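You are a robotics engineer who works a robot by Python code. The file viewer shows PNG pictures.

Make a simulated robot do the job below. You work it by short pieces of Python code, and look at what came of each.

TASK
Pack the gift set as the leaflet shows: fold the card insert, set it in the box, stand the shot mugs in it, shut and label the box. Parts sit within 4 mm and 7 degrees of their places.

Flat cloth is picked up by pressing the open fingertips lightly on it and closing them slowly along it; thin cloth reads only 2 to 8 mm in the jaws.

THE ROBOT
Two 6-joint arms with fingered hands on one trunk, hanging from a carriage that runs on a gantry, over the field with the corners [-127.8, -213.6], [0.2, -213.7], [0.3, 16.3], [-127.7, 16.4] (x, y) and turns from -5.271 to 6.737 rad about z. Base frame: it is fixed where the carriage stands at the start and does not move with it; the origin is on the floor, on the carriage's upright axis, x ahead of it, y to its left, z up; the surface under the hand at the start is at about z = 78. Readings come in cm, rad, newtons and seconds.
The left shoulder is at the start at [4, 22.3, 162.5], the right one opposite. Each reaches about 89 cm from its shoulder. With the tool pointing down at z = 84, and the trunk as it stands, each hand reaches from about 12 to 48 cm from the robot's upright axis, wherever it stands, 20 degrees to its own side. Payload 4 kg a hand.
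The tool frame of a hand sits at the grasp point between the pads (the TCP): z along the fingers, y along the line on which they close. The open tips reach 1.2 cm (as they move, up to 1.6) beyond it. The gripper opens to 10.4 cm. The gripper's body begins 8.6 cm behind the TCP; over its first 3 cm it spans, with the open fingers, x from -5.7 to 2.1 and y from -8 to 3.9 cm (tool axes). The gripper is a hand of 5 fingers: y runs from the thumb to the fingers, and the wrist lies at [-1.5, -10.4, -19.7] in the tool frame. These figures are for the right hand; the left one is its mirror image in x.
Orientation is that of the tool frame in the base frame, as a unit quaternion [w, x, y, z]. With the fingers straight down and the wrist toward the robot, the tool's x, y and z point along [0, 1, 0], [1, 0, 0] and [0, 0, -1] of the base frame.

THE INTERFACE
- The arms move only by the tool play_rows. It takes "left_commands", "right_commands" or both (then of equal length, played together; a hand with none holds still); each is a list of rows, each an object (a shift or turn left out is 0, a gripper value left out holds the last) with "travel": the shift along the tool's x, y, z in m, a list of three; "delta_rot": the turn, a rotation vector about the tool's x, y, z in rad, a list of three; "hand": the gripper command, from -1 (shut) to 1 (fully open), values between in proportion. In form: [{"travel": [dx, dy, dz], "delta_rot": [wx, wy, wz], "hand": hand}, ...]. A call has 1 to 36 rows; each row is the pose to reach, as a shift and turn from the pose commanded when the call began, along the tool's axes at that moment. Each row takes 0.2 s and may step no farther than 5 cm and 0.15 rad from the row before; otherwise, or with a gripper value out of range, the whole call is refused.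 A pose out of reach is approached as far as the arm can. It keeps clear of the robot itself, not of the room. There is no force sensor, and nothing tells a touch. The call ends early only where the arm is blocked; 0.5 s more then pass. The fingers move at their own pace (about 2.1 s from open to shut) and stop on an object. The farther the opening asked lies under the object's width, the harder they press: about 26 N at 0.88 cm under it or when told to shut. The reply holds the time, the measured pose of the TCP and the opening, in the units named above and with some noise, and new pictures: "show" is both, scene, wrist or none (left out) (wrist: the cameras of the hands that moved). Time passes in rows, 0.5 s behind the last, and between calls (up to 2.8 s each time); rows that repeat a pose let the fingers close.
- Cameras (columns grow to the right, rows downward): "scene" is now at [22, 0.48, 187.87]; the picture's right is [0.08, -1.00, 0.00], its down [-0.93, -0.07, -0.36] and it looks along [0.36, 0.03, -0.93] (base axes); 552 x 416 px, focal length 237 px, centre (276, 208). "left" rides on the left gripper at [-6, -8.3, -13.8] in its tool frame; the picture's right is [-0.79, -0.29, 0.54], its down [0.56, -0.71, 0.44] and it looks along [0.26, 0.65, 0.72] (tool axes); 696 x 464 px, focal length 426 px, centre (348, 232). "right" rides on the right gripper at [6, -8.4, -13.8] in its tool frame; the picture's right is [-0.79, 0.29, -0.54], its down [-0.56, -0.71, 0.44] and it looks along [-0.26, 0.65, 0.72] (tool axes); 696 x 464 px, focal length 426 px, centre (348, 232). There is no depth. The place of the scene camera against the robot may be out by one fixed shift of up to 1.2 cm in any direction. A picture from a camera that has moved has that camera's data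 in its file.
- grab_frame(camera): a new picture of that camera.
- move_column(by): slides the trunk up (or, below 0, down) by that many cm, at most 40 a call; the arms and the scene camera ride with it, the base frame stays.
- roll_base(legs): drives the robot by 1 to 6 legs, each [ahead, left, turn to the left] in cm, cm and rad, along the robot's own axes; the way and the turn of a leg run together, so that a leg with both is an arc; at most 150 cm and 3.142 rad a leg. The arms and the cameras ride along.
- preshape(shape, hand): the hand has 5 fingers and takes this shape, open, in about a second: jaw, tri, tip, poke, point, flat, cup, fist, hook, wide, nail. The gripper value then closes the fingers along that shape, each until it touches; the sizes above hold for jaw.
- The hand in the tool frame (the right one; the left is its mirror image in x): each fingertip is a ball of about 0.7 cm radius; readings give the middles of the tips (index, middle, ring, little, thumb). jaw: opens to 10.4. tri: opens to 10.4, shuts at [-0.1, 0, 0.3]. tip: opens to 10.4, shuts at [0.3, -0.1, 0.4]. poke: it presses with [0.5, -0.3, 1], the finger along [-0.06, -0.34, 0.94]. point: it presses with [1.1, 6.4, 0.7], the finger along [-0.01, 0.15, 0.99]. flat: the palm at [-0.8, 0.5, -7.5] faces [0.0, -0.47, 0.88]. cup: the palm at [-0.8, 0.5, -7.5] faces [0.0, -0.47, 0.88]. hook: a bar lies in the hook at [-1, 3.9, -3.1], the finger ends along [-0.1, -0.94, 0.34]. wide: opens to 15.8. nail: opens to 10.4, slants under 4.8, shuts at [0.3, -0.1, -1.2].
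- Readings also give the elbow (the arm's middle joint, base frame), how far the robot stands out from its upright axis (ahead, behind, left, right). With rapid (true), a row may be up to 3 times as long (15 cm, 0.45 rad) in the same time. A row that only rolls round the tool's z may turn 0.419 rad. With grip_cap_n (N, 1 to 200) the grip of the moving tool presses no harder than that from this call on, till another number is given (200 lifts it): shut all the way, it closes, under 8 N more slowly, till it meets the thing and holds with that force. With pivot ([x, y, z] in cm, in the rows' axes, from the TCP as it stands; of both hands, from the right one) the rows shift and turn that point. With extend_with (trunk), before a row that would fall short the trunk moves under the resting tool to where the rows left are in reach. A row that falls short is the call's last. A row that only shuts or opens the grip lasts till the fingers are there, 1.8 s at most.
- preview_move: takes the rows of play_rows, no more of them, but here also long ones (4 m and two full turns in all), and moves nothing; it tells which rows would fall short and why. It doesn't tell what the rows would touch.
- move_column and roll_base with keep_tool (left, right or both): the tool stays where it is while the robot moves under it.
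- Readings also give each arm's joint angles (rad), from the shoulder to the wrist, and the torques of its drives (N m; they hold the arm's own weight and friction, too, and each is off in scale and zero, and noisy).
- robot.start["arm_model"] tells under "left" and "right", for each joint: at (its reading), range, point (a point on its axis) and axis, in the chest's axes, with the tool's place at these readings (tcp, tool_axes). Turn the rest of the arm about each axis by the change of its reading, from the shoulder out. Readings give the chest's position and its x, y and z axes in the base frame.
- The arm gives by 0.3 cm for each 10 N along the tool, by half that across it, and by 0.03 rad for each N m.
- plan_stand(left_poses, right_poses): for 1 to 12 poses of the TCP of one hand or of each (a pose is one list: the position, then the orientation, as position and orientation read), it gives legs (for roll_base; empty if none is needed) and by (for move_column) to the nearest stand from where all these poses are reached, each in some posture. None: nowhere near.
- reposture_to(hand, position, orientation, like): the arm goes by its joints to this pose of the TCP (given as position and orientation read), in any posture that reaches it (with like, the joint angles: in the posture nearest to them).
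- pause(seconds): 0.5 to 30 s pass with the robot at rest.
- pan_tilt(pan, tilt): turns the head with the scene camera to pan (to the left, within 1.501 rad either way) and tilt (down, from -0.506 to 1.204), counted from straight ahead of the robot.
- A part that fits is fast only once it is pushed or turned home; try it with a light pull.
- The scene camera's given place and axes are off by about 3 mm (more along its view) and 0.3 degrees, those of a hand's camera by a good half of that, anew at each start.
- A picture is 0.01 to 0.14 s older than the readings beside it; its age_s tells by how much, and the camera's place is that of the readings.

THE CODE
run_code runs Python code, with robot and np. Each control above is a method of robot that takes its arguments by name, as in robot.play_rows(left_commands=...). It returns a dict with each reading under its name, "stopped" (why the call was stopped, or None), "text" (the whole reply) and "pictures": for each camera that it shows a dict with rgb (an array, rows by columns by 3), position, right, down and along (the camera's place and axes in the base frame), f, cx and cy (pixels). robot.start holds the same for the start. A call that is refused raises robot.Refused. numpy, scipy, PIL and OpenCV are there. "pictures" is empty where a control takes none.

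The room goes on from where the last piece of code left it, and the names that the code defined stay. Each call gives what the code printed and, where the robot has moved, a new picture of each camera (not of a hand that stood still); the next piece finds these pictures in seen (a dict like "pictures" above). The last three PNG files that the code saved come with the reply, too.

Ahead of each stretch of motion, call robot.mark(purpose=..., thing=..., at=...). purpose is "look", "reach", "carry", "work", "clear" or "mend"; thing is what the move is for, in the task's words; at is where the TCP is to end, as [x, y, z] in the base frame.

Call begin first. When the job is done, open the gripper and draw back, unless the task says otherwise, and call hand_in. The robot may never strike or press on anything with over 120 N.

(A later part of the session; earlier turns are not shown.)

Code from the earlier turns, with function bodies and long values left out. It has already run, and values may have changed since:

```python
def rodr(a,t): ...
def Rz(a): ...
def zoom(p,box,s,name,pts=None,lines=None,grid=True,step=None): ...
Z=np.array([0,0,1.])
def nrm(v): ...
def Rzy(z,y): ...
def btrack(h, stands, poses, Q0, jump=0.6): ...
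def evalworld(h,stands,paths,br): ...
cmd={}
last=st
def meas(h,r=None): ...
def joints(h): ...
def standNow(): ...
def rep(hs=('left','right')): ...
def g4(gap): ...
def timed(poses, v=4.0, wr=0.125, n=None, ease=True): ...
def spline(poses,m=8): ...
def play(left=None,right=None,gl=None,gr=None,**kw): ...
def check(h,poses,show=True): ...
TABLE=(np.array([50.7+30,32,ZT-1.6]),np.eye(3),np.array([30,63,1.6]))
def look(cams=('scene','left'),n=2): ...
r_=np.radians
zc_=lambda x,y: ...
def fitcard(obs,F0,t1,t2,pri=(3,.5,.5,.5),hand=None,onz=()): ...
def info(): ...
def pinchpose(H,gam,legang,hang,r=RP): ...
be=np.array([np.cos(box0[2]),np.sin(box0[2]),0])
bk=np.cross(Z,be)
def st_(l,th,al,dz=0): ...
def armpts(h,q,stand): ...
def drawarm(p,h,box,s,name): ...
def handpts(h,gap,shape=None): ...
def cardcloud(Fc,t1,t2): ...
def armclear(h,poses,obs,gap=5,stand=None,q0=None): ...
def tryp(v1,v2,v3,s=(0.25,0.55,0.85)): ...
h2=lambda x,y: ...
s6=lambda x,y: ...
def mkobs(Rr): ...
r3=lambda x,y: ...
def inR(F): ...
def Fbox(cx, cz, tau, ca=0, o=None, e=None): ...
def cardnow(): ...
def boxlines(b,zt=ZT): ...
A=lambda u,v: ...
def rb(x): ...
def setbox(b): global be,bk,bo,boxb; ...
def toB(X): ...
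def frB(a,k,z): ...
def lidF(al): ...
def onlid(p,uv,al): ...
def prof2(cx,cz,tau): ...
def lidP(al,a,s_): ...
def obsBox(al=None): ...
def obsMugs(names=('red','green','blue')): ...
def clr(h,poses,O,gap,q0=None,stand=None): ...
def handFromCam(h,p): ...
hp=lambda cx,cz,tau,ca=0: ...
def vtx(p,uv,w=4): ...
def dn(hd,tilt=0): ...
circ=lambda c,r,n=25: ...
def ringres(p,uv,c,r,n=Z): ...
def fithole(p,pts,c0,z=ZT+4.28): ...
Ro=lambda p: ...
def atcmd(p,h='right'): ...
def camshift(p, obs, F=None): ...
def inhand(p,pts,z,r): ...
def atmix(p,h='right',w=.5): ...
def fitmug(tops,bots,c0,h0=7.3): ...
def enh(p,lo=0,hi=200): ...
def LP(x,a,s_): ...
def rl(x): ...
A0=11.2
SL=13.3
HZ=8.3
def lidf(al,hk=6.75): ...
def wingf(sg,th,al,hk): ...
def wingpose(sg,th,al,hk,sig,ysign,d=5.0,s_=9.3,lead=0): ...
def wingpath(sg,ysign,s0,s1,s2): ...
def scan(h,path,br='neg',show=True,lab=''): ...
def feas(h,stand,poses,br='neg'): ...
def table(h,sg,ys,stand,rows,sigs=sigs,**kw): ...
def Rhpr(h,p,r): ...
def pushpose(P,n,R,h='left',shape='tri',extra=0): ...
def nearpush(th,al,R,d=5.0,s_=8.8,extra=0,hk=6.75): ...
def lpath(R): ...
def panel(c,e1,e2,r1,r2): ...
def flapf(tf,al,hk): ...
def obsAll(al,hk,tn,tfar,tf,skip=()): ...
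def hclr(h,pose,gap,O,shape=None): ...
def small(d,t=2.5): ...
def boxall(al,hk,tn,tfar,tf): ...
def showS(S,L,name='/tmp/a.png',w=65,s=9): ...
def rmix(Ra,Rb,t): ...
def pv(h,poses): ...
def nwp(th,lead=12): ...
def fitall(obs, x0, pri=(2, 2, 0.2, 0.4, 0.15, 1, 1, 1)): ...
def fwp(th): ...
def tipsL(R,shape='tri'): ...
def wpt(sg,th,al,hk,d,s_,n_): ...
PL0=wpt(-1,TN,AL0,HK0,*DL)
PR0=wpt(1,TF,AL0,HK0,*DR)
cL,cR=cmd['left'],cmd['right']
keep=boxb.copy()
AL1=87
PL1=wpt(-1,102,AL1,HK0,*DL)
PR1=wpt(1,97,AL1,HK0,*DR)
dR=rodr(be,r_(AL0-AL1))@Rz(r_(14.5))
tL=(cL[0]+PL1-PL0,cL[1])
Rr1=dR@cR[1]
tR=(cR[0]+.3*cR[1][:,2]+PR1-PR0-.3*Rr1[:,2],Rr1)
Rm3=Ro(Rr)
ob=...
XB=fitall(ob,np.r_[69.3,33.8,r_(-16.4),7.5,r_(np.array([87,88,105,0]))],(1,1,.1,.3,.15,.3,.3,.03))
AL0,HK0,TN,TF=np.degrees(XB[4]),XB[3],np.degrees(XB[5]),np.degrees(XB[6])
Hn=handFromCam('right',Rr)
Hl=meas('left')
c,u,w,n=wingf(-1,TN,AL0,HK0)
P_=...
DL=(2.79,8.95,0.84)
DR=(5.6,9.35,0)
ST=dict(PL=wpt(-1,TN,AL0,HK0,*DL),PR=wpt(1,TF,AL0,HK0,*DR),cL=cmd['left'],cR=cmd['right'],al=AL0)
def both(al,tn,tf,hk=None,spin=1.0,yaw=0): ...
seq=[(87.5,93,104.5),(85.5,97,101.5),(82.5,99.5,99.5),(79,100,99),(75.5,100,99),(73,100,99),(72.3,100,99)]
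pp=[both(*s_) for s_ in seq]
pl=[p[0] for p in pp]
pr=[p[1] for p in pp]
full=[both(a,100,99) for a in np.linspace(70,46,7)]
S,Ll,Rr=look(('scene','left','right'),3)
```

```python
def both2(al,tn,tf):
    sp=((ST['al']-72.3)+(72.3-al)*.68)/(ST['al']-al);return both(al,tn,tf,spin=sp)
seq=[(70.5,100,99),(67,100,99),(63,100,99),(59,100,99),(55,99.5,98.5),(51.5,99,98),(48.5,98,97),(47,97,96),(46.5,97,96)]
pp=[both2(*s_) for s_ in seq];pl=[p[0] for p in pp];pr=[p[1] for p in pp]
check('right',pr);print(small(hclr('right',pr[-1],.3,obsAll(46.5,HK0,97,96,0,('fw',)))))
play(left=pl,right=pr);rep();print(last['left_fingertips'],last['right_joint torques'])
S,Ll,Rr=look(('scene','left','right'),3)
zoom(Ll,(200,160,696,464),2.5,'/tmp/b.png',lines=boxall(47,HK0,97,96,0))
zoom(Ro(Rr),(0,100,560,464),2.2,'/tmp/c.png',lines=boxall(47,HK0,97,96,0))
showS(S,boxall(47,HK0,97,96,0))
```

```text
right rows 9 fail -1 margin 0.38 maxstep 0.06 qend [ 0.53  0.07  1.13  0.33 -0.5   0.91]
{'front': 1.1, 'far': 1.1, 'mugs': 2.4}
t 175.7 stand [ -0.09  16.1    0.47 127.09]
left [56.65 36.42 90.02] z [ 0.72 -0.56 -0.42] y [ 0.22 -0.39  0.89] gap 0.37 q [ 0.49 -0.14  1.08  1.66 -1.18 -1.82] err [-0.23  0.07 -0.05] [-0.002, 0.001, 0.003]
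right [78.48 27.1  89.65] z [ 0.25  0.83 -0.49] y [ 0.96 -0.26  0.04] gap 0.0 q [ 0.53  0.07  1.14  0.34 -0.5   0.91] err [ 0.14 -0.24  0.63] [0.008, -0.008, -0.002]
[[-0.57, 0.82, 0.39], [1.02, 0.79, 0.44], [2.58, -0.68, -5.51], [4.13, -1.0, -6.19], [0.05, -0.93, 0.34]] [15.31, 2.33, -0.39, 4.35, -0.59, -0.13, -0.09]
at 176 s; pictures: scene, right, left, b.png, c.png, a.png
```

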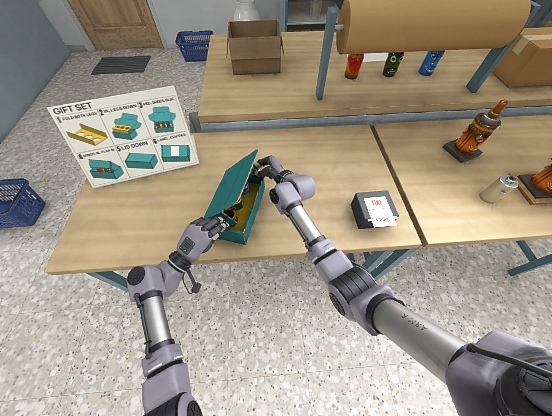

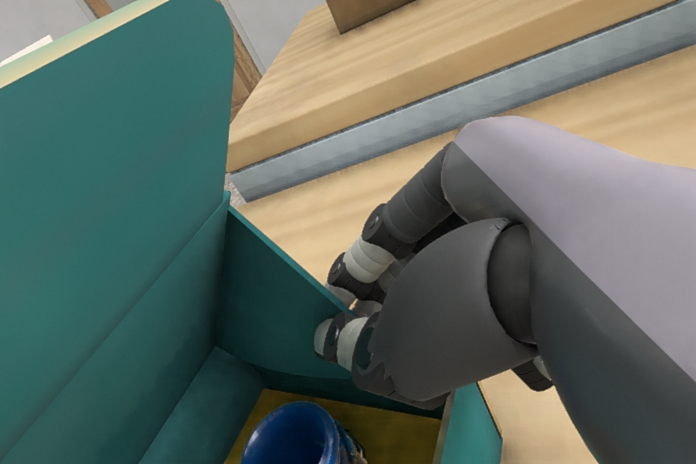

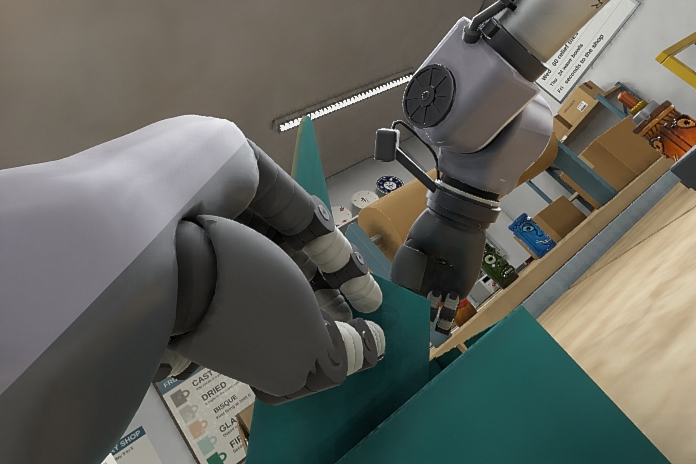

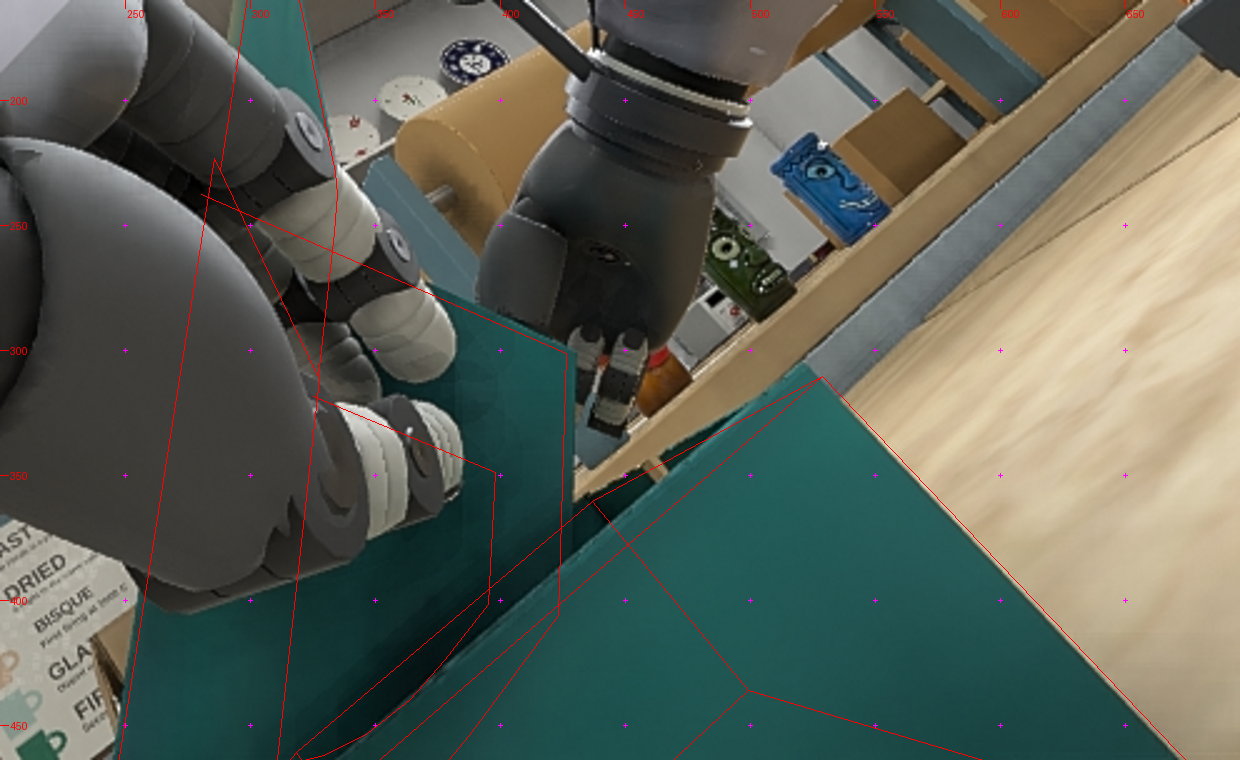

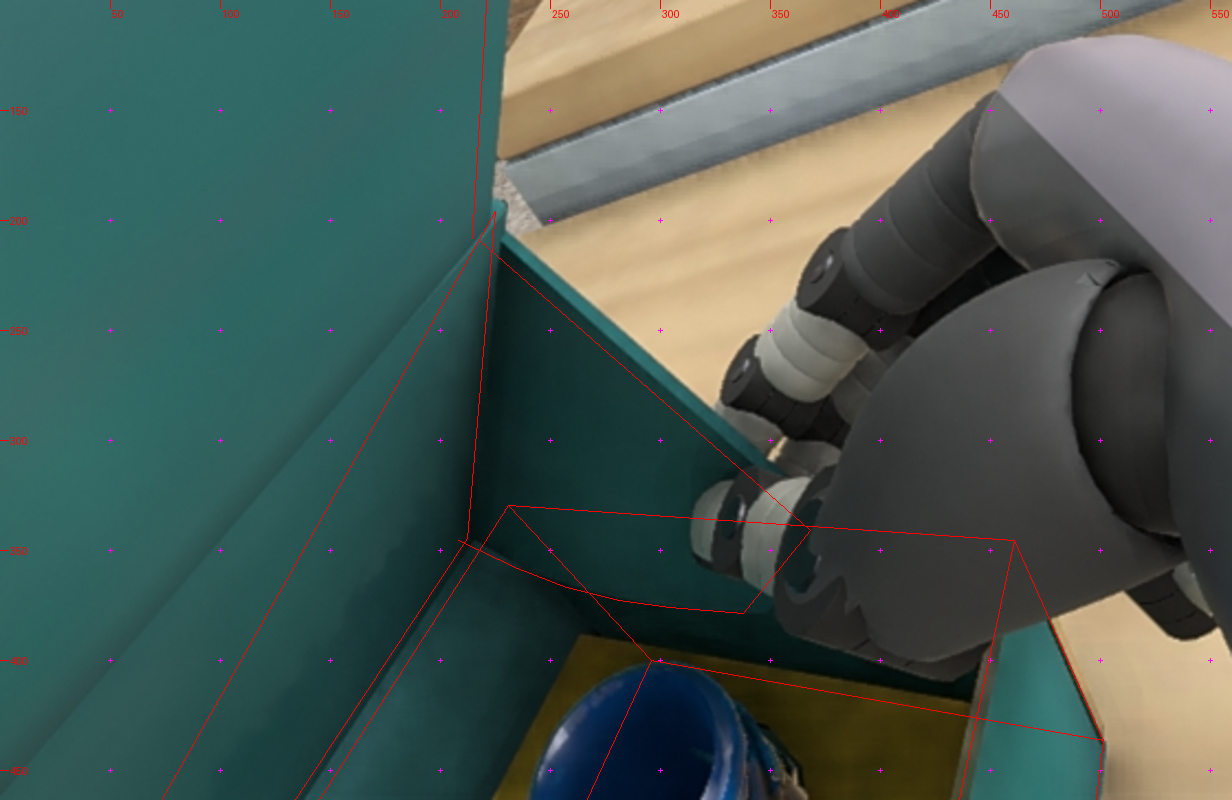

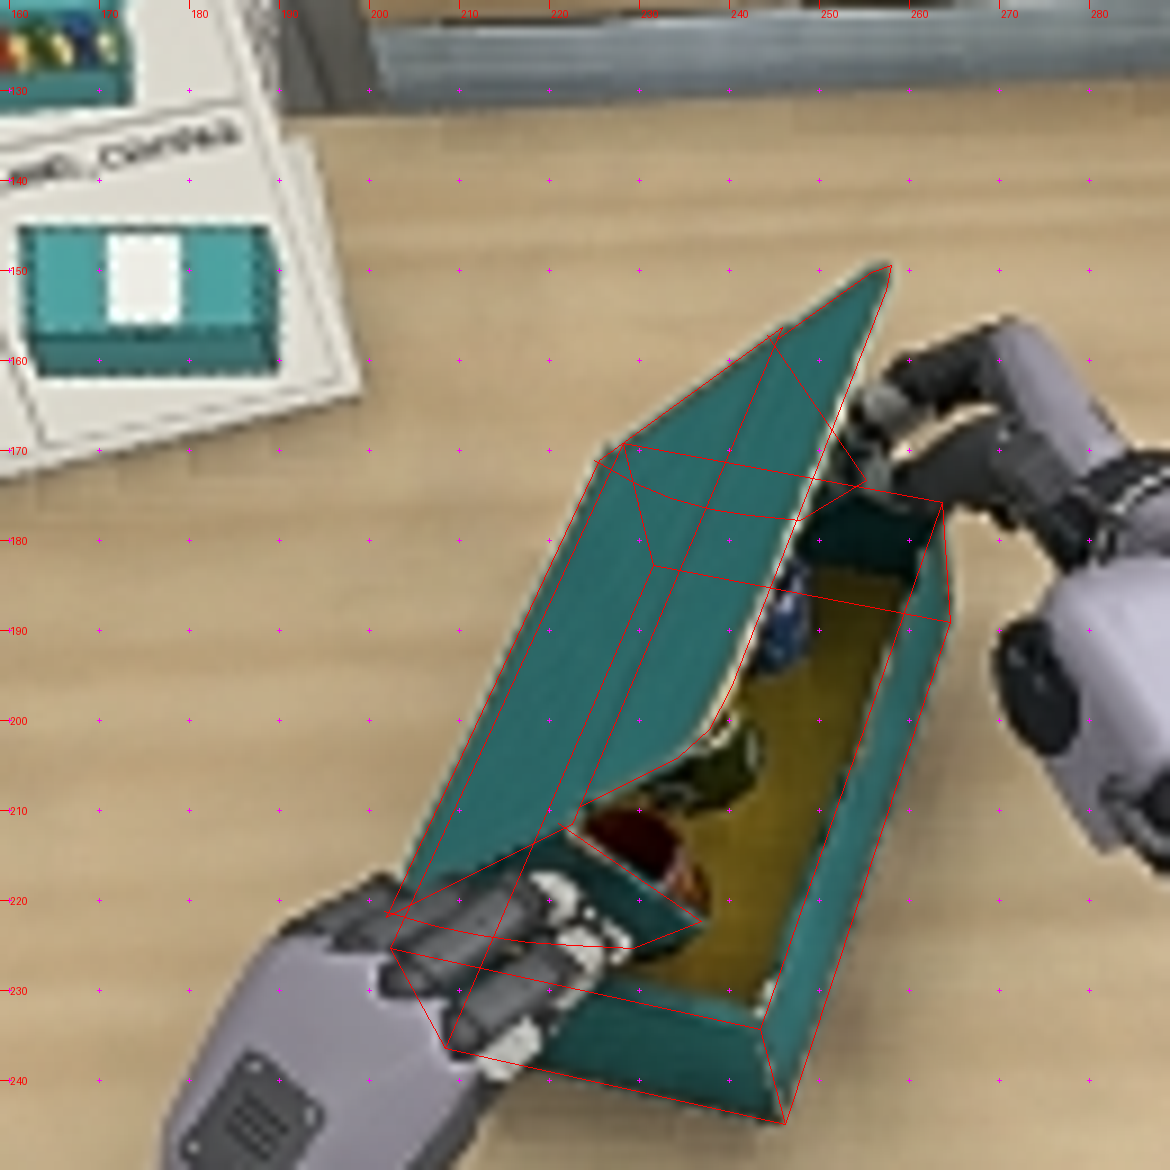

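```python
Rm3=Ro(Rr)
ob=[(S,('b',-12.35,-6.93,0),(245.8,244.7)),(S,('b',12.35,-6.93,0),(264.5,189)),(S,('b',-12.35,-6.93,8.13),(243.7,233.5)),(S,('n',7.05,10.35),(237,222.5)),(S,('l',A0,0,-.15),(225.5,170.7)),(S,('l',A0,SL,-.15),(245,156.3)),
(Rm3,('l',A0,SL),(228,192)),(Rm3,('f',0,12.6),(227,208)),(Rm3,('f',0,12.6),('f',7.05,10.35),(335,303)),(Rm3,('l',0,0),('l',10,0),(138,463)),(Rm3,('l',0,SL),('l',10,SL),(10,447)),(Rm3,('b',12.35,-6.93,0),(502,437)),
(Ll,('n',7.05,10.35,.15),(430,300.5)),(Ll,('n',0,0,.15),('n',0,10,.15),(245,463))]
XB=fitall(ob,np.r_[boxb[:3],7.5,r_(np.array([47.5,97,96,0]))],(.3,.3,.02,.3,.15,.3,.3,.03))
AL0,HK0,TN,TF=np.degrees(XB[4]),XB[3],np.degrees(XB[5]),np.degrees(XB[6])
def obsLean(al,hk,tn=90,tfar=90,tf=0,skip=()):
    O=obsAll(al,hk,tn,tfar,tf);a=frB(0,6.8,0);b=frB(0,hk+.15,HZ);O['back']=panel(a,be,nrm(b-a),(-11.9,11.9),(0,8.2))
    return {k:v for k,v in O.items() if k not in skip}
OB=obsLean(AL0,HK0);o_,u,m=lidf(AL0,HK0);wa=frB(0,6.8,0);wu=nrm(o_-wa);wn=np.cross(wu,be)
out=[]
for h in(-35,-28,-20,-12):
  for p in(15,25,35,45):
    for rr in(0,15,30,45):
      R=Rhpr(h,p,rr)
      for zt in(5.5,6.5):
        Tt=wa+wu*zt+wn*.9+be*(-7.5)
        best=None
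        for gap in np.arange(3,10.4,.2):
            s_=gap/10.4;P=Tt-R@np.array([0,-.8-5.15*s_,.25]);F_=[P+R@np.array([x,.7+5.15*s_,.4]) for x in(-.6-.5*s_,1)]
            dn_=[-(f-o_)@m for f in F_]
            if min(dn_)>=.9:best=(gap,P,(F_[int(np.argmin(dn_))]-o_)@u,(F_[int(np.argmin(dn_))]-o_)@be);break
        if best is None:continue
        cl=hclr('left',(best[1],R),best[0],OB)
        if min(cl.values())<-.15:continue
        out.append(((h,p,rr,zt),best,R,cl))
mg,Q=feas('left',standNow(),[(o[1][1],o[2]) for o in out])
for i in np.argsort(-mg)[:16]:o=out[i];print(o[0],'gap %.1f s %.1f a %.1f'%(o[1][0],o[1][2],o[1][3]),'mg %.2f'%mg[i],Q[i],small(o[3],1.5))
```

```text
res [ 0.4  0.   0.4  0.  -0.6  1.1  0.2 -0.  -0.2 -0.4  1.2 -1.   0.6  0.8 -2.1 -0.2  0.   0.6 -0.3  0.1 -0.6 -0.3 -0.5  0.1]
box [69.37 33.59] yaw -18.0 hk 7.40 al,near,far,flap [47.   96.16 94.48  0.  ] sd [0.08 0.09] 0.11978147898668089 [0.28 0.27 1.63 1.47 1.72]
(-28, 45, 0, 6.5) gap 4.6 s 2.2 a -3.3 mg 0.23 [ 0.88 -0.17  0.51  1.44 -0.8  -1.68] {'back': -0.0, 'near': 1.1, 'lid': 0.1}
(-35, 15, 15, 5.5) gap 6.8 s 5.3 a -6.3 mg -1.00 [ 0.74 -0.07  0.6   1.98 -1.21 -2.24] {'back': -0.0, 'near': 1.2, 'table': 0.4, 'lid': 0.1}
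(-35, 25, 0, 5.5) gap 4.4 s 2.3 a -5.2 mg -1.00 [ 0.78 -0.08  0.53  1.91 -1.02 -2.01] {'back': -0.0, 'near': 1.2, 'lid': 0.1}
(-35, 15, 15, 6.5) gap 4.6 s 3.9 a -6.7 mg -1.00 [ 0.74 -0.06  0.59  1.99 -1.21 -2.24] {'back': -0.0, 'table': 0.4, 'lid': 0.1}
(-35, 25, 15, 5.5) gap 8.8 s 7.0 a -4.5 mg -1.00 [ 0.82 -0.09  0.53  1.8  -1.14 -2.13] {'back': -0.0, 'near': 0.8, 'lid': 0.1}
(-35, 25, 15, 6.5) gap 6.2 s 5.3 a -5.3 mg -1.00 [ 0.82 -0.08  0.53  1.8  -1.15 -2.13] {'back': -0.0, 'near': 1.3, 'lid': 0.1}
(-35, 35, 0, 5.5) gap 5.8 s 3.1 a -3.7 mg -1.00 [ 0.79 -0.12  0.63  1.63 -0.93 -1.79] {'back': -0.0, 'near': 1.1, 'lid': 0.1}
(-35, 25, 0, 6.5) gap 3.0 s 1.9 a -5.8 mg -1.00 [ 0.78 -0.08  0.53  1.91 -1.03 -2.  ] {'back': -0.0, 'near': 1.4, 'lid': 0.1}
(-35, 35, 15, 6.5) gap 9.4 s 7.8 a -2.9 mg -1.00 [ 0.83 -0.13  0.64  1.54 -1.07 -1.9 ] {'back': -0.0, 'lid': 0.0}
(-35, 45, 0, 5.5) gap 8.4 s 4.5 a -1.1 mg -1.00 [ 1.17 -0.15  0.03  1.67 -0.85 -2.01] {'back': -0.0, 'near': 1.4, 'lid': 0.1}
(-35, 45, 0, 6.5) gap 5.8 s 3.4 a -2.8 mg -1.00 [ 1.04 -0.14  0.23  1.55 -0.89 -1.83] {'back': -0.0, 'lid': 0.1}
(-28, 15, 0, 5.5) gap 3.4 s 1.5 a -6.2 mg -1.00 [ 0.7  -0.07  0.53  2.19 -1.04 -2.23] {'back': -0.0, 'near': 0.7, 'table': 0.2, 'lid': 0.1}
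(-28, 15, 0, 6.5) gap 3.0 s 1.9 a -6.3 mg -1.00 [ 0.71 -0.07  0.53  2.18 -1.05 -2.22] {'back': -0.0, 'near': 0.8, 'table': 0.7, 'lid': 0.6}
(-28, 15, 15, 5.5) gap 6.4 s 4.8 a -6.0 mg -1.00 [ 0.74 -0.08  0.53  2.05 -1.14 -2.35] {'back': -0.0, 'near': 0.7, 'table': 0.9, 'lid': 0.1, 'nw': 1.4}
(-28, 15, 15, 6.5) gap 4.4 s 3.7 a -6.4 mg -1.00 [ 0.74 -0.07  0.53  2.05 -1.15 -2.35] {'back': -0.0, 'near': 0.9, 'table': 1.0, 'lid': 0.1}
(-35, 35, 0, 6.5) gap 4.0 s 2.5 a -4.6 mg -1.00 [ 0.79 -0.11  0.63  1.64 -0.94 -1.78] {'back': -0.0, 'near': 1.3, 'lid': 0.1}
at 176 s; pictures: none, as the robot has not moved
```

```python
def straddles(at):
  out=[]
  for h in(-42,-35,-28,-20,-12):
    for p in(15,25,35,45):
      for rr in(0,15,30,45):
        R=Rhpr(h,p,rr)
        for zt in(6,6.8):
            Tt=wa+wu*zt+wn*.9+be*at;best=None
            for gap in np.arange(3,10.4,.2):
                s_=gap/10.4;P=Tt-R@np.array([0,-.8-5.15*s_,.25]);F_=[P+R@np.array([x,.7+5.15*s_,.4]) for x in(-.6-.5*s_,1)]
                dn_=[-(f-o_)@m for f in F_]
                if min(dn_)>=.9:best=(gap,P,(F_[int(np.argmin(dn_))]-o_)@u,(F_[int(np.argmin(dn_))]-o_)@be);break
            if best is None or best[2]<4:continue
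            cl=hclr('left',(best[1],R),best[0],OB)
            if min(cl.values())<-.15:continue
            out.append(((h,p,rr,zt),best,R,cl))
  return out
for at in(-10.3,-8.5):
    out=straddles(at)
    for st in(standNow(),(*standNow()[:3],121)):
        mg,Q=feas('left',st,[(o[1][1],o[2]) for o in out]);print(at,st[3],len(out))
        for i in np.argsort(-mg)[:6]:
            o=out[i]
            if mg[i]>0:print(' ',o[0],'gap %.1f s %.1f a %.1f'%(o[1][0],o[1][2],o[1][3]),'mg %.2f'%mg[i],Q[i],small(o[3],1.5))
```

```text
-10.3 127.09 15
  (-20, 25, 15, 6) gap 5.8 s 4.1 a -7.4 mg 0.32 [ 0.81 -0.08  0.4   1.98 -1.04 -2.37] {'back': -0.1, 'near': 0.5, 'lid': 0.1, 'nw': 1.3}
  (-28, 35, 15, 6.8) gap 6.6 s 5.3 a -6.4 mg 0.30 [ 0.82 -0.1   0.57  1.63 -1.04 -2.  ] {'back': -0.0, 'near': 0.7, 'lid': 0.0}
  (-28, 35, 15, 6) gap 9.2 s 6.9 a -5.2 mg 0.28 [ 0.83 -0.12  0.55  1.62 -1.03 -2.01] {'back': -0.1, 'near': 0.5, 'lid': 0.1}
-10.3 121 15
  (-35, 25, 15, 6.8) gap 5.4 s 4.8 a -8.3 mg 0.35 [ 0.94 -0.05  0.4   1.82 -1.25 -2.13] {'back': -0.0, 'near': 0.9, 'lid': 0.1}
  (-35, 25, 15, 6) gap 7.4 s 6.0 a -7.8 mg 0.34 [ 0.95 -0.06  0.38  1.82 -1.25 -2.14] {'back': -0.0, 'near': 0.8, 'lid': 0.0}
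  (-28, 25, 15, 6.8) gap 4.8 s 4.1 a -8.2 mg 0.32 [ 0.71 -0.08  0.84  1.74 -1.08 -1.94] {'back': -0.0, 'near': 0.8, 'lid': 0.1}
  (-28, 25, 15, 6) gap 6.6 s 5.1 a -7.5 mg 0.31 [ 0.71 -0.09  0.84  1.73 -1.07 -1.94] {'back': -0.0, 'near': 0.7, 'lid': 0.0}
  (-35, 35, 15, 6.8) gap 8.4 s 7.1 a -6.1 mg 0.28 [ 0.8  -0.12  0.83  1.48 -1.16 -1.72] {'back': -0.0, 'near': 0.8, 'lid': 0.1}
  (-20, 25, 15, 6) gap 5.8 s 4.1 a -7.4 mg 0.28 [ 0.59 -0.12  1.04  1.66 -0.92 -1.89] {'back': -0.1, 'near': 0.5, 'lid': 0.1, 'nw': 1.3}
-8.5 127.09 13
-8.5 121 13
  (-28, 25, 15, 6.8) gap 4.8 s 4.1 a -6.4 mg 0.31 [ 0.82 -0.09  0.63  1.79 -1.08 -2.05] {'back': -0.0, 'near': 1.0, 'lid': 0.1}
  (-28, 25, 15, 6) gap 6.6 s 5.1 a -5.7 mg 0.30 [ 0.82 -0.1   0.63  1.79 -1.08 -2.06] {'back': -0.0, 'near': 0.7, 'lid': 0.0}
  (-35, 35, 15, 6.8) gap 8.4 s 7.1 a -4.3 mg 0.27 [ 0.92 -0.13  0.61  1.53 -1.13 -1.84] {'back': -0.0, 'near': 1.1, 'lid': 0.1}
  (-42, 45, 0, 6.8) gap 6.6 s 4.6 a -3.6 mg 0.25 [ 0.99 -0.15  0.53  1.36 -1.07 -1.55] {'back': -0.0, 'lid': 0.1}
  (-28, 35, 15, 6.8) gap 6.6 s 5.3 a -4.6 mg 0.25 [ 0.76 -0.15  0.88  1.44 -1.02 -1.71] {'back': -0.0, 'near': 0.9, 'lid': 0.0}
  (-42, 45, 0, 6) gap 9.2 s 5.9 a -2.0 mg 0.25 [ 1.1  -0.15  0.32  1.42 -1.04 -1.66] {'back': -0.0, 'near': 1.4, 'lid': 0.1}
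at 176 s; pictures: none, as the robot has not moved
```

```python
out=straddles(-10.2);o=[x for x in out if x[0]==(-28,35,15,6.8)][0];gapS=o[1][0];HL=(o[1][1],o[2]);RL2=o[2];print(toB(HL[0]),gapS,toB(cmd['left'][0]))
p0,R0_=cmd['left']
outn=nrm(bk*.85+Z*.5)
W=[(p0,R0_),(p0-2.0*be+.6*Z+.4*bk,R0_),(frB(-15.3,4.3,12.6),rmix(R0_,RL2,.6)),(HL[0]-4.5*be+1.5*outn,RL2),(HL[0]-1.2*be+.9*outn,RL2),(HL[0]+.15*outn,RL2)]
pa=timed(spline(W),1.7,.1);gs=np.minimum(.3+np.maximum(0,np.arange(len(pa))-.5)*1.0,gapS+.1)
check('left',pa);print(np.round(gs,1),[small(hclr('left',p,g,OB),1.2) for p,g in zip(pa,gs)]);pv('left',pa)
```

```text
[-8.36  6.92 10.05] 6.600000000000003 [-12.74  -1.24  12.02]
left rows 12 fail -1 margin 0.26 maxstep 0.14 qend [ 0.84 -0.1   0.54  1.64 -1.04 -2.02]
[0.3 0.8 1.8 2.8 3.8 4.8 5.8 6.7 6.7 6.7 6.7 6.7] [{'nw': 0.2}, {}, {}, {}, {}, {}, {}, {}, {}, {'back': 0.9, 'lid': 1.1}, {'back': 0.4, 'lid': 0.5}, {'back': 0.1, 'near': 0.9, 'lid': 0.2}]
preview left 12 every row is in reach
at 176 s; pictures: scene
```

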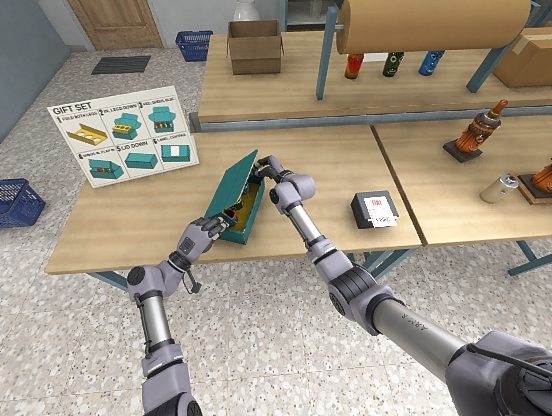

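```python
robot.mark(purpose='reach',thing='back of the box, to steady it',at=pa[-1][0].tolist())
play(left=pa,gl=[g4(.3)]+[g4(gapS+.1)]);rep();print(last['left_fingertips'],last['right_joint torques'])
S,Ll,Rr=look(('scene','left','right'),3)
zoom(Ll,(200,100,696,464),2.5,'/tmp/b.png',lines=boxall(AL0,HK0,90,TF,0))
zoom(Ro(Rr),(0,100,560,464),2.2,'/tmp/c.png',lines=boxall(AL0,HK0,90,TF,0))
showS(S,boxall(AL0,HK0,90,TF,0))
Hl=handFromCam('left',Ll)
for i in(0,1,4):P_=Hl[0]+Hl[1]@np.array(last['left_fingertips'][i]);print(i,toB(P_),'lid',-(P_-o_)@m-.85,'wall',(P_-wa)@wn-.85)
```

```text
t 178.6 stand [ -0.06  16.08   0.47 127.09]
left [63.5  42.82 88.17] z [ 0.72 -0.38 -0.57] y [ 0.37 -0.49  0.79] gap 6.66 q [ 0.81 -0.11  0.6   1.61 -1.03 -1.98] err [-0.1  -0.06 -0.01] [-0.001, 0.002, 0.002]
right [78.42 27.15 89.5 ] z [ 0.25  0.83 -0.5 ] y [ 0.97 -0.26  0.05] gap 0.0 q [ 0.53  0.07  1.14  0.34 -0.5   0.91] err [ 0.08 -0.19  0.48] [0.004, -0.009, 0.0]
[[-0.94, 3.99, 0.38], [1.01, 4.01, 0.4], [2.58, -0.68, -5.51], [4.13, -1.0, -6.19], [0.05, -4.08, 0.32]] [16.48, 2.48, -0.47, 5.38, -0.36, 0.0, -0.11]
0 [-6.47  4.64 12.97] lid 0.201475339601212 wall -4.174356875134763
1 [-5.84  6.44 13.38] lid 1.7952790437123918 wall -2.420917850061356
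4 [-10.29   8.37   6.83] lid -1.254146843323057 wall 0.0940141543300802
at 179 s; pictures: scene, left, b.png, c.png, a.png
```

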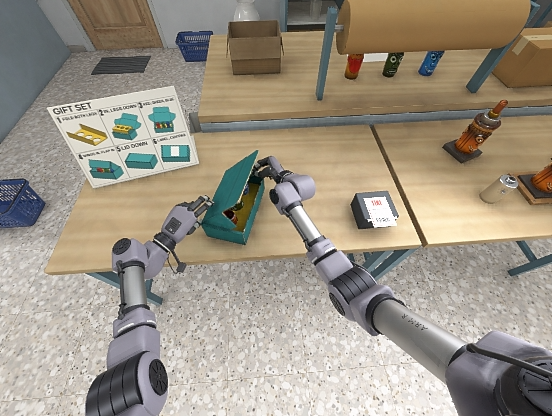

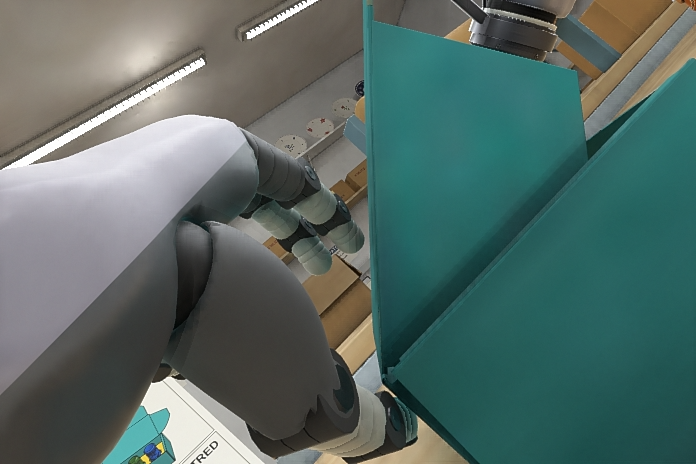

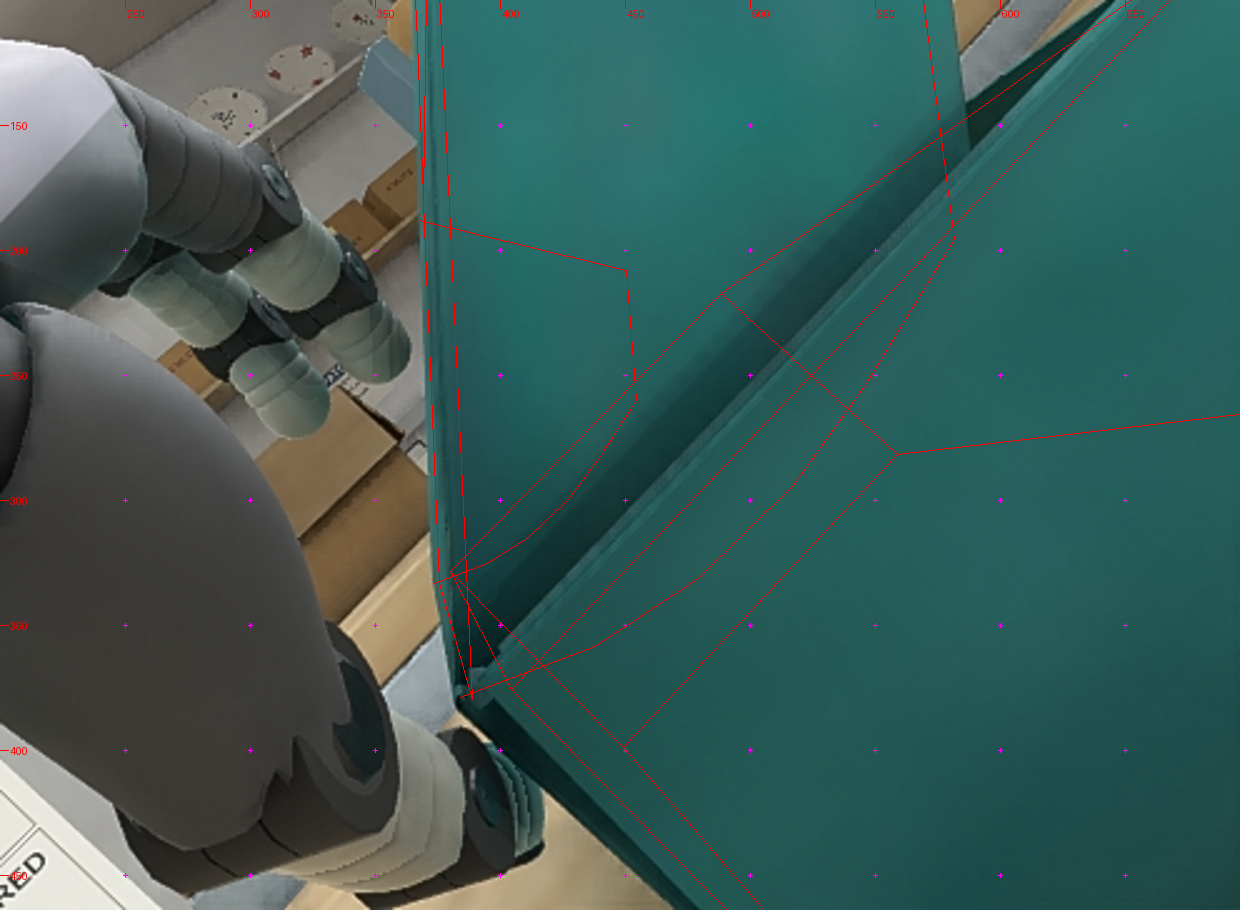

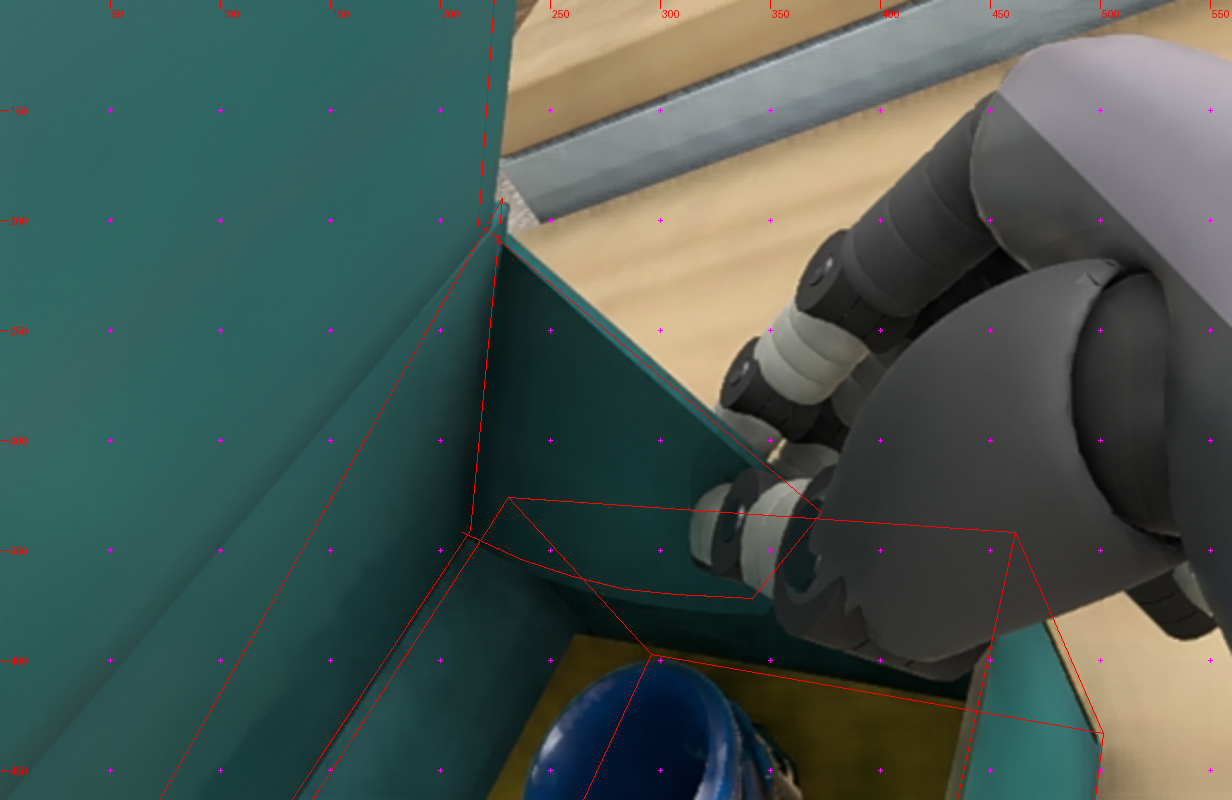

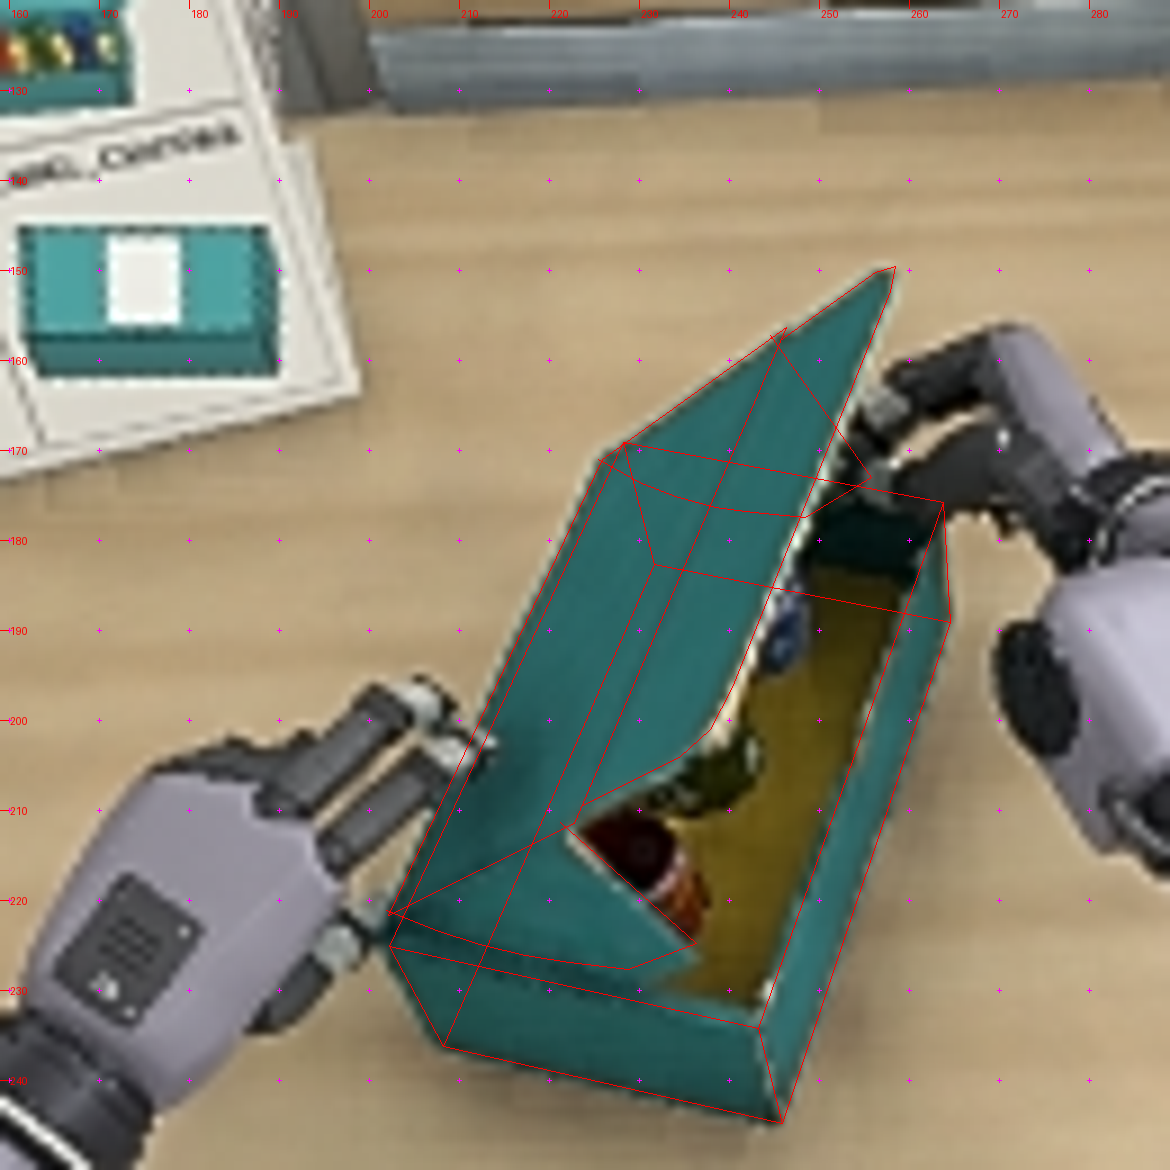

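```python
def Rfl(pit,sf):
    p=r_(pit);z=np.cos(p)*bk+np.sin(p)*Z;y=-np.sin(p)*bk+np.cos(p)*Z
    return Rzy(np.cos(r_(sf))*z+np.sin(r_(sf))*be,y)
def flpinch(tf,al,pit,sf,ap,L=5.3,hk=None):
    c,f,n=flapf(tf,al,HK0 if hk is None else hk);R=Rfl(pit,sf);return c+ap*be+L*f-.33*R[:,2],R
def tipsR(gap):
    s_=gap/10.4;return np.array([[.6+.5*s_,.7+5.15*s_,.42],[-1,.7+5.15*s_,.42]])
def flpush(tf,al,pit,sf,ap,L,gap,hk=None,ex=0):
    c,f,n=flapf(tf,al,HK0 if hk is None else hk);R=Rfl(pit,sf);T=tipsR(gap)@R.T
    P=c+ap*be+L*f+(.8+ex)*n-T.mean(0);return P+n*((T.mean(0)-T[np.argmin(T@n)])@n),R
PH1=[(0,47,-47),(3,47,-36),(10,47,-22),(20,47,-9),(32,47,1),(45,47,6),(57,47,6),(66,47,4)]
PH2=[(68,47,2,5.25,2.5),(72,47,-2,5.15,4.5),(82,46,-12,4.9,4.5),(94,45,-25,4.6,4.5),(104,43.5,-37,4.35,4.5),(111,41,-45,4.2,4.5),(111,35,-48,4.1,4.5),(110,29,-50,4.0,4.5),(107,23,-50,3.9,4.5)]
def flpath(sf,ap):return [flpinch(*a,sf,ap) for a in PH1]+[flpush(a[0],a[1],a[2],sf,ap,a[3],a[4]) for a in PH2]
st=standNow()
for sf in(0,15,30):
  for ap in(-6,-3):
    pth=flpath(sf,ap);pre=(pth[0][0]-4.5*pth[0][1][:,2],pth[0][1])
    for br in('neg','pos'):
        mg,Q=evalworld('right',[st],[[pre]+timed(pth,1,.1,ease=False)],br);print(sf,ap,br,mg,Q[0,0],Q[0,10],Q[0,-1])
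pth=flpath(15,-5.5)
for p,a in zip(pth,PH1+PH2):
    g=a[4] if len(a)>3 else .3;print(a,small(hclr('right',p,g,obsLean(a[1],HK0,86,86,a[0])),2.2))
```

```text
0 -6 neg [0.14] [ 0.31  0.29  1.97  1.11 -1.05 -0.56] [ 0.4   0.25  0.91  2.72 -1.31 -2.19] [ 0.21  0.22  1.62  1.27 -0.91 -1.03]
0 -6 pos [0.45] [ 0.34  0.39  1.57 -1.69  0.93  2.15] [ 0.43  0.05  0.68 -0.52  1.43  0.73] [ 0.25  0.25  1.18 -1.51  0.87  1.59]
0 -3 neg [0.15] [ 0.37  0.34  1.87  1.18 -1.03 -0.61] [ 0.52  0.27  0.71  2.71 -1.41 -2.2 ] [ 0.28  0.26  1.51  1.34 -0.91 -1.09]
0 -3 pos [0.21] [ 0.4   0.41  1.46 -1.64  0.95  2.08] [ 0.56  0.08  0.44 -0.51  1.54  0.71] [ 0.32  0.27  1.06 -1.47  0.9   1.53]
15 -6 neg [0.] [ 0.21  0.08  2.12  0.71 -1.02 -0.63] [ 0.25  0.2   1.12  2.86 -1.08 -2.44] [ 0.1   0.1   1.75  0.98 -0.73 -1.06]
15 -6 pos [0.38] [ 0.23  0.36  1.78 -2.    0.75  2.26] [ 0.27 -0.02  0.96 -0.4   1.18  0.53] [ 0.13  0.2   1.35 -1.61  0.62  1.5 ]
15 -3 neg [-1.] [ 0.26  0.16  2.04  0.79 -0.98 -0.63] [ 0.34  0.23  0.99  2.86 -1.13 -2.42] [0. 0. 0. 0. 0. 0.]
15 -3 pos [0.42] [ 0.28  0.39  1.68 -1.91  0.75  2.19] [ 0.36  0.02  0.83 -0.37  1.23  0.54] [ 0.19  0.22  1.25 -1.54  0.64  1.45]
30 -6 neg [-1.] [ 0.12 -0.21  2.17  0.4  -0.94 -0.87] [0. 0. 0. 0. 0. 0.] [0. 0. 0. 0. 0. 0.]
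30 -6 pos [0.28] [ 0.13  0.26  1.94 -2.39  0.64  2.36] [ 0.18 -0.12  1.12 -0.27  1.01  0.25] [ 0.04  0.09  1.43 -1.62  0.38  1.27]
30 -3 neg [-1.] [ 0.17 -0.09  2.1   0.45 -0.89 -0.8 ] [0. 0. 0. 0. 0. 0.] [0. 0. 0. 0. 0. 0.]
30 -3 pos [0.32] [ 0.19  0.31  1.85 -2.3   0.61  2.31] [ 0.25 -0.08  1.03 -0.23  1.04  0.27] [ 0.1   0.13  1.35 -1.54  0.4   1.22]
(0, 47, -47) {'flap': -0.0}
(3, 47, -36) {'flap': -0.1}
(10, 47, -22) {'flap': -0.1}
(20, 47, -9) {'flap': -0.1}
(32, 47, 1) {'flap': -0.1}
(45, 47, 6) {'table': 1.0, 'flap': -0.1}
(57, 47, 6) {'table': -0.1, 'flap': -0.0}
(66, 47, 4) {'table': -0.2, 'flap': -0.1}
(68, 47, 2, 5.25, 2.5) {'table': -0.9, 'flap': -0.1}
(72, 47, -2, 5.15, 4.5) {'front': 1.8, 'table': -0.8, 'flap': -0.1}
(82, 46, -12, 4.9, 4.5) {'front': 1.2, 'table': 2.1, 'flap': -0.1}
(94, 45, -25, 4.6, 4.5) {'front': 1.2, 'flap': -0.1}
(104, 43.5, -37, 4.35, 4.5) {'front': 1.6, 'flap': -0.1}
(111, 41, -45, 4.2, 4.5) {'front': 1.8, 'flap': -0.1}
(111, 35, -48, 4.1, 4.5) {'front': 2.1, 'flap': -0.1}
(110, 29, -50, 4.0, 4.5) {'lid': 1.9, 'flap': -0.1}
(107, 23, -50, 3.9, 4.5) {'front': 0.9, 'lid': 1.7, 'flap': -0.1}
at 179 s; pictures: none, as the robot has not moved
```

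```python
PH1=[(0,47,-47),(3,47,-36),(10,47,-23),(20,47,-11),(30,47,-4),(42,47,-4),(53,47,-7),(62,47,-10)]
PH2=[(65,47,-11,5.25,2.5),(70,47,-13,5.15,4.5),(81,46,-18,4.95,4.5),(93,45,-27,4.7,4.5),(104,43.5,-37,4.45,4.5),(111,41,-45,4.3,4.5),(111,35,-48,4.15,4.5),(110,29,-50,4.05,4.5),(107,23,-50,3.95,4.5)]
for sf in(0,10,20):
    pth=flpath(sf,-6);pre=(pth[0][0]-4.5*pth[0][1][:,2],pth[0][1]);pt=[pre]+timed(pth,1,.1,ease=False)
    mg,Q=evalworld('right',[st],[pt],'neg');cl=armclear('right',pt,[TABLE],.3,q0=Q[0,0]);print(sf,mg,Q[0,0],Q[0,:,3].max(),Q[0,-1],'table',cl.min(),cl.argmin())
SF,AP=10,-6
pth=flpath(SF,AP);pre=(pth[0][0]-4.5*pth[0][1][:,2],pth[0][1])
p0,R0_=cmd['right'];p0=p0+Z*.3
W=[(p0,R0_),(p0-3.2*R0_[:,2],R0_),(frB(7,-12,17.5),rmix(R0_,pre[1],.3)),(frB(-1,-12.5,24.5),rmix(R0_,pre[1],.8)),pre]
pa=timed(spline(W),3.2,.14);Qs,fl=btrack('right',[st],pa,[joints('right')]);print(fl,Qs[:,0].T)
print([small(hclr('right',p,4,obsLean(47,HK0,86,86,0)),2.2) for p in pa]);pv('right',pa+timed(pth,1,.13,ease=False))
```

```text
0 [0.3] [ 0.31  0.29  1.97  1.11 -1.05 -0.56] 2.565791294422344 [ 0.21  0.22  1.62  1.27 -0.91 -1.04] table 3.4700638993261723 13
10 [0.22] [ 0.24  0.16  2.08  0.84 -1.03 -0.59] 2.639132690273632 [ 0.13  0.15  1.72  1.08 -0.79 -1.05] table 3.5218953682383987 13
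20 [0.12] [ 0.18 -0.01  2.14  0.6  -1.01 -0.7 ] 2.742935784549885 [ 0.07  0.05  1.78  0.9  -0.67 -1.09] table 3.519616165640741 13
[-1] [[ 0.51  0.46  0.39  0.34  0.29  0.27  0.25  0.23  0.22  0.21  0.21  0.2   0.22  0.23  0.24]
 [ 0.08  0.12  0.17  0.22  0.26  0.29  0.31  0.33  0.35  0.37  0.38  0.37  0.28  0.2   0.16]
 [ 1.19  1.3   1.44  1.54  1.62  1.68  1.74  1.8   1.86  1.91  1.97  2.02  2.05  2.07  2.08]
 [ 0.33  0.35  0.41  0.49  0.57  0.64  0.71  0.77  0.82  0.86  0.9   0.92  0.9   0.86  0.84]
 [-0.53 -0.59 -0.63 -0.64 -0.64 -0.64 -0.66 -0.68 -0.71 -0.74 -0.78 -0.83 -0.92 -1.   -1.03]
 [ 0.93  0.94  0.86  0.73  0.59  0.45  0.31  0.18  0.06 -0.05 -0.17 -0.29 -0.43 -0.54 -0.59]]
[{'far': 2.1, 'fw': 0.7}, {'fw': 1.2}, {}, {}, {}, {}, {}, {}, {}, {}, {}, {}, {}, {}, {}]
preview right 35 every row is in reach
at 179 s; pictures: scene
```

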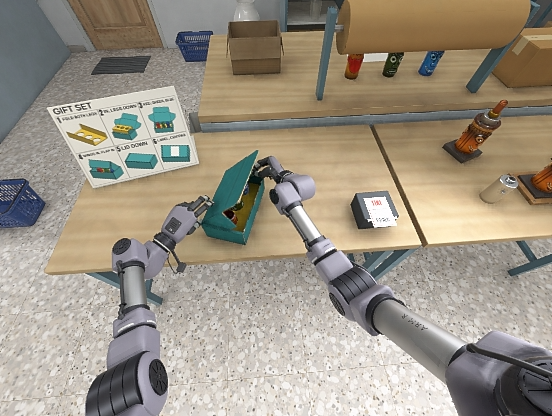

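```python
SF=0
PH1=[(0,47,-47),(3,47,-36),(10,47,-23),(20,47,-10),(30,47,-2),(42,47,-2),(53,47,-5),(62,47,-9)]
pth=flpath(SF,AP);pre=(pth[0][0]-4.5*pth[0][1][:,2],pth[0][1])
p0,R0_=cmd['right']
W=[(p0+Z*.2,R0_),(p0+Z*.3-3.2*R0_[:,2],R0_),(frB(7,-12,17.5),rmix(R0_,pre[1],.3)),(frB(-1,-12.5,24.5),rmix(R0_,pre[1],.8)),pre]
pa=timed(spline(W),3.2,.14);check('right',pa)
robot.mark(purpose='clear',thing='far wing of the lid',at=W[1][0].tolist())
play(right=[(p0+Z*.1,R0_)],gr=g4(3.0))
robot.mark(purpose='reach',thing='flap of the lid',at=pth[0][0].tolist())
play(right=pa,gr=g4(3.4));rep()
S,Ll,Rr=look(('scene','left','right'),3);Hn=handFromCam('right',Rr);print(Hn[0]-cmd['right'][0])
zoom(Ll,(200,0,696,464),2,'/tmp/b.png',lines=boxall(AL0,HK0,86,86,0))
zoom(Ro(Rr),(0,0,696,464),1.8,'/tmp/c.png',lines=boxall(AL0,HK0,86,86,0))
showS(S,boxall(AL0,HK0,86,86,0))
```

```text
right rows 14 fail -1 margin 0.48 maxstep 0.16 qend [ 0.31  0.29  1.97  1.11 -1.05 -0.56]
t 183.3 stand [ -0.09  16.13   0.47 127.09]
left [63.43 43.   88.25] z [ 0.73 -0.38 -0.57] y [ 0.37 -0.48  0.79] gap 6.74 q [ 0.81 -0.11  0.6   1.61 -1.03 -1.98] err [-0.17  0.12  0.07] [-0.001, 0.002, 0.009]
right [ 60.83  27.24 103.59] z [ 0.21  0.65 -0.73] y [0.22 0.7  0.68] gap 3.3 q [ 0.31  0.3   1.98  1.12 -1.05 -0.56] err [-0.23 -0.19  0.1 ] [-0.005, -0.003, 0.006]
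[-0.18  0.02  0.04]
at 183 s; pictures: scene, right, b.png, c.png, a.png
```

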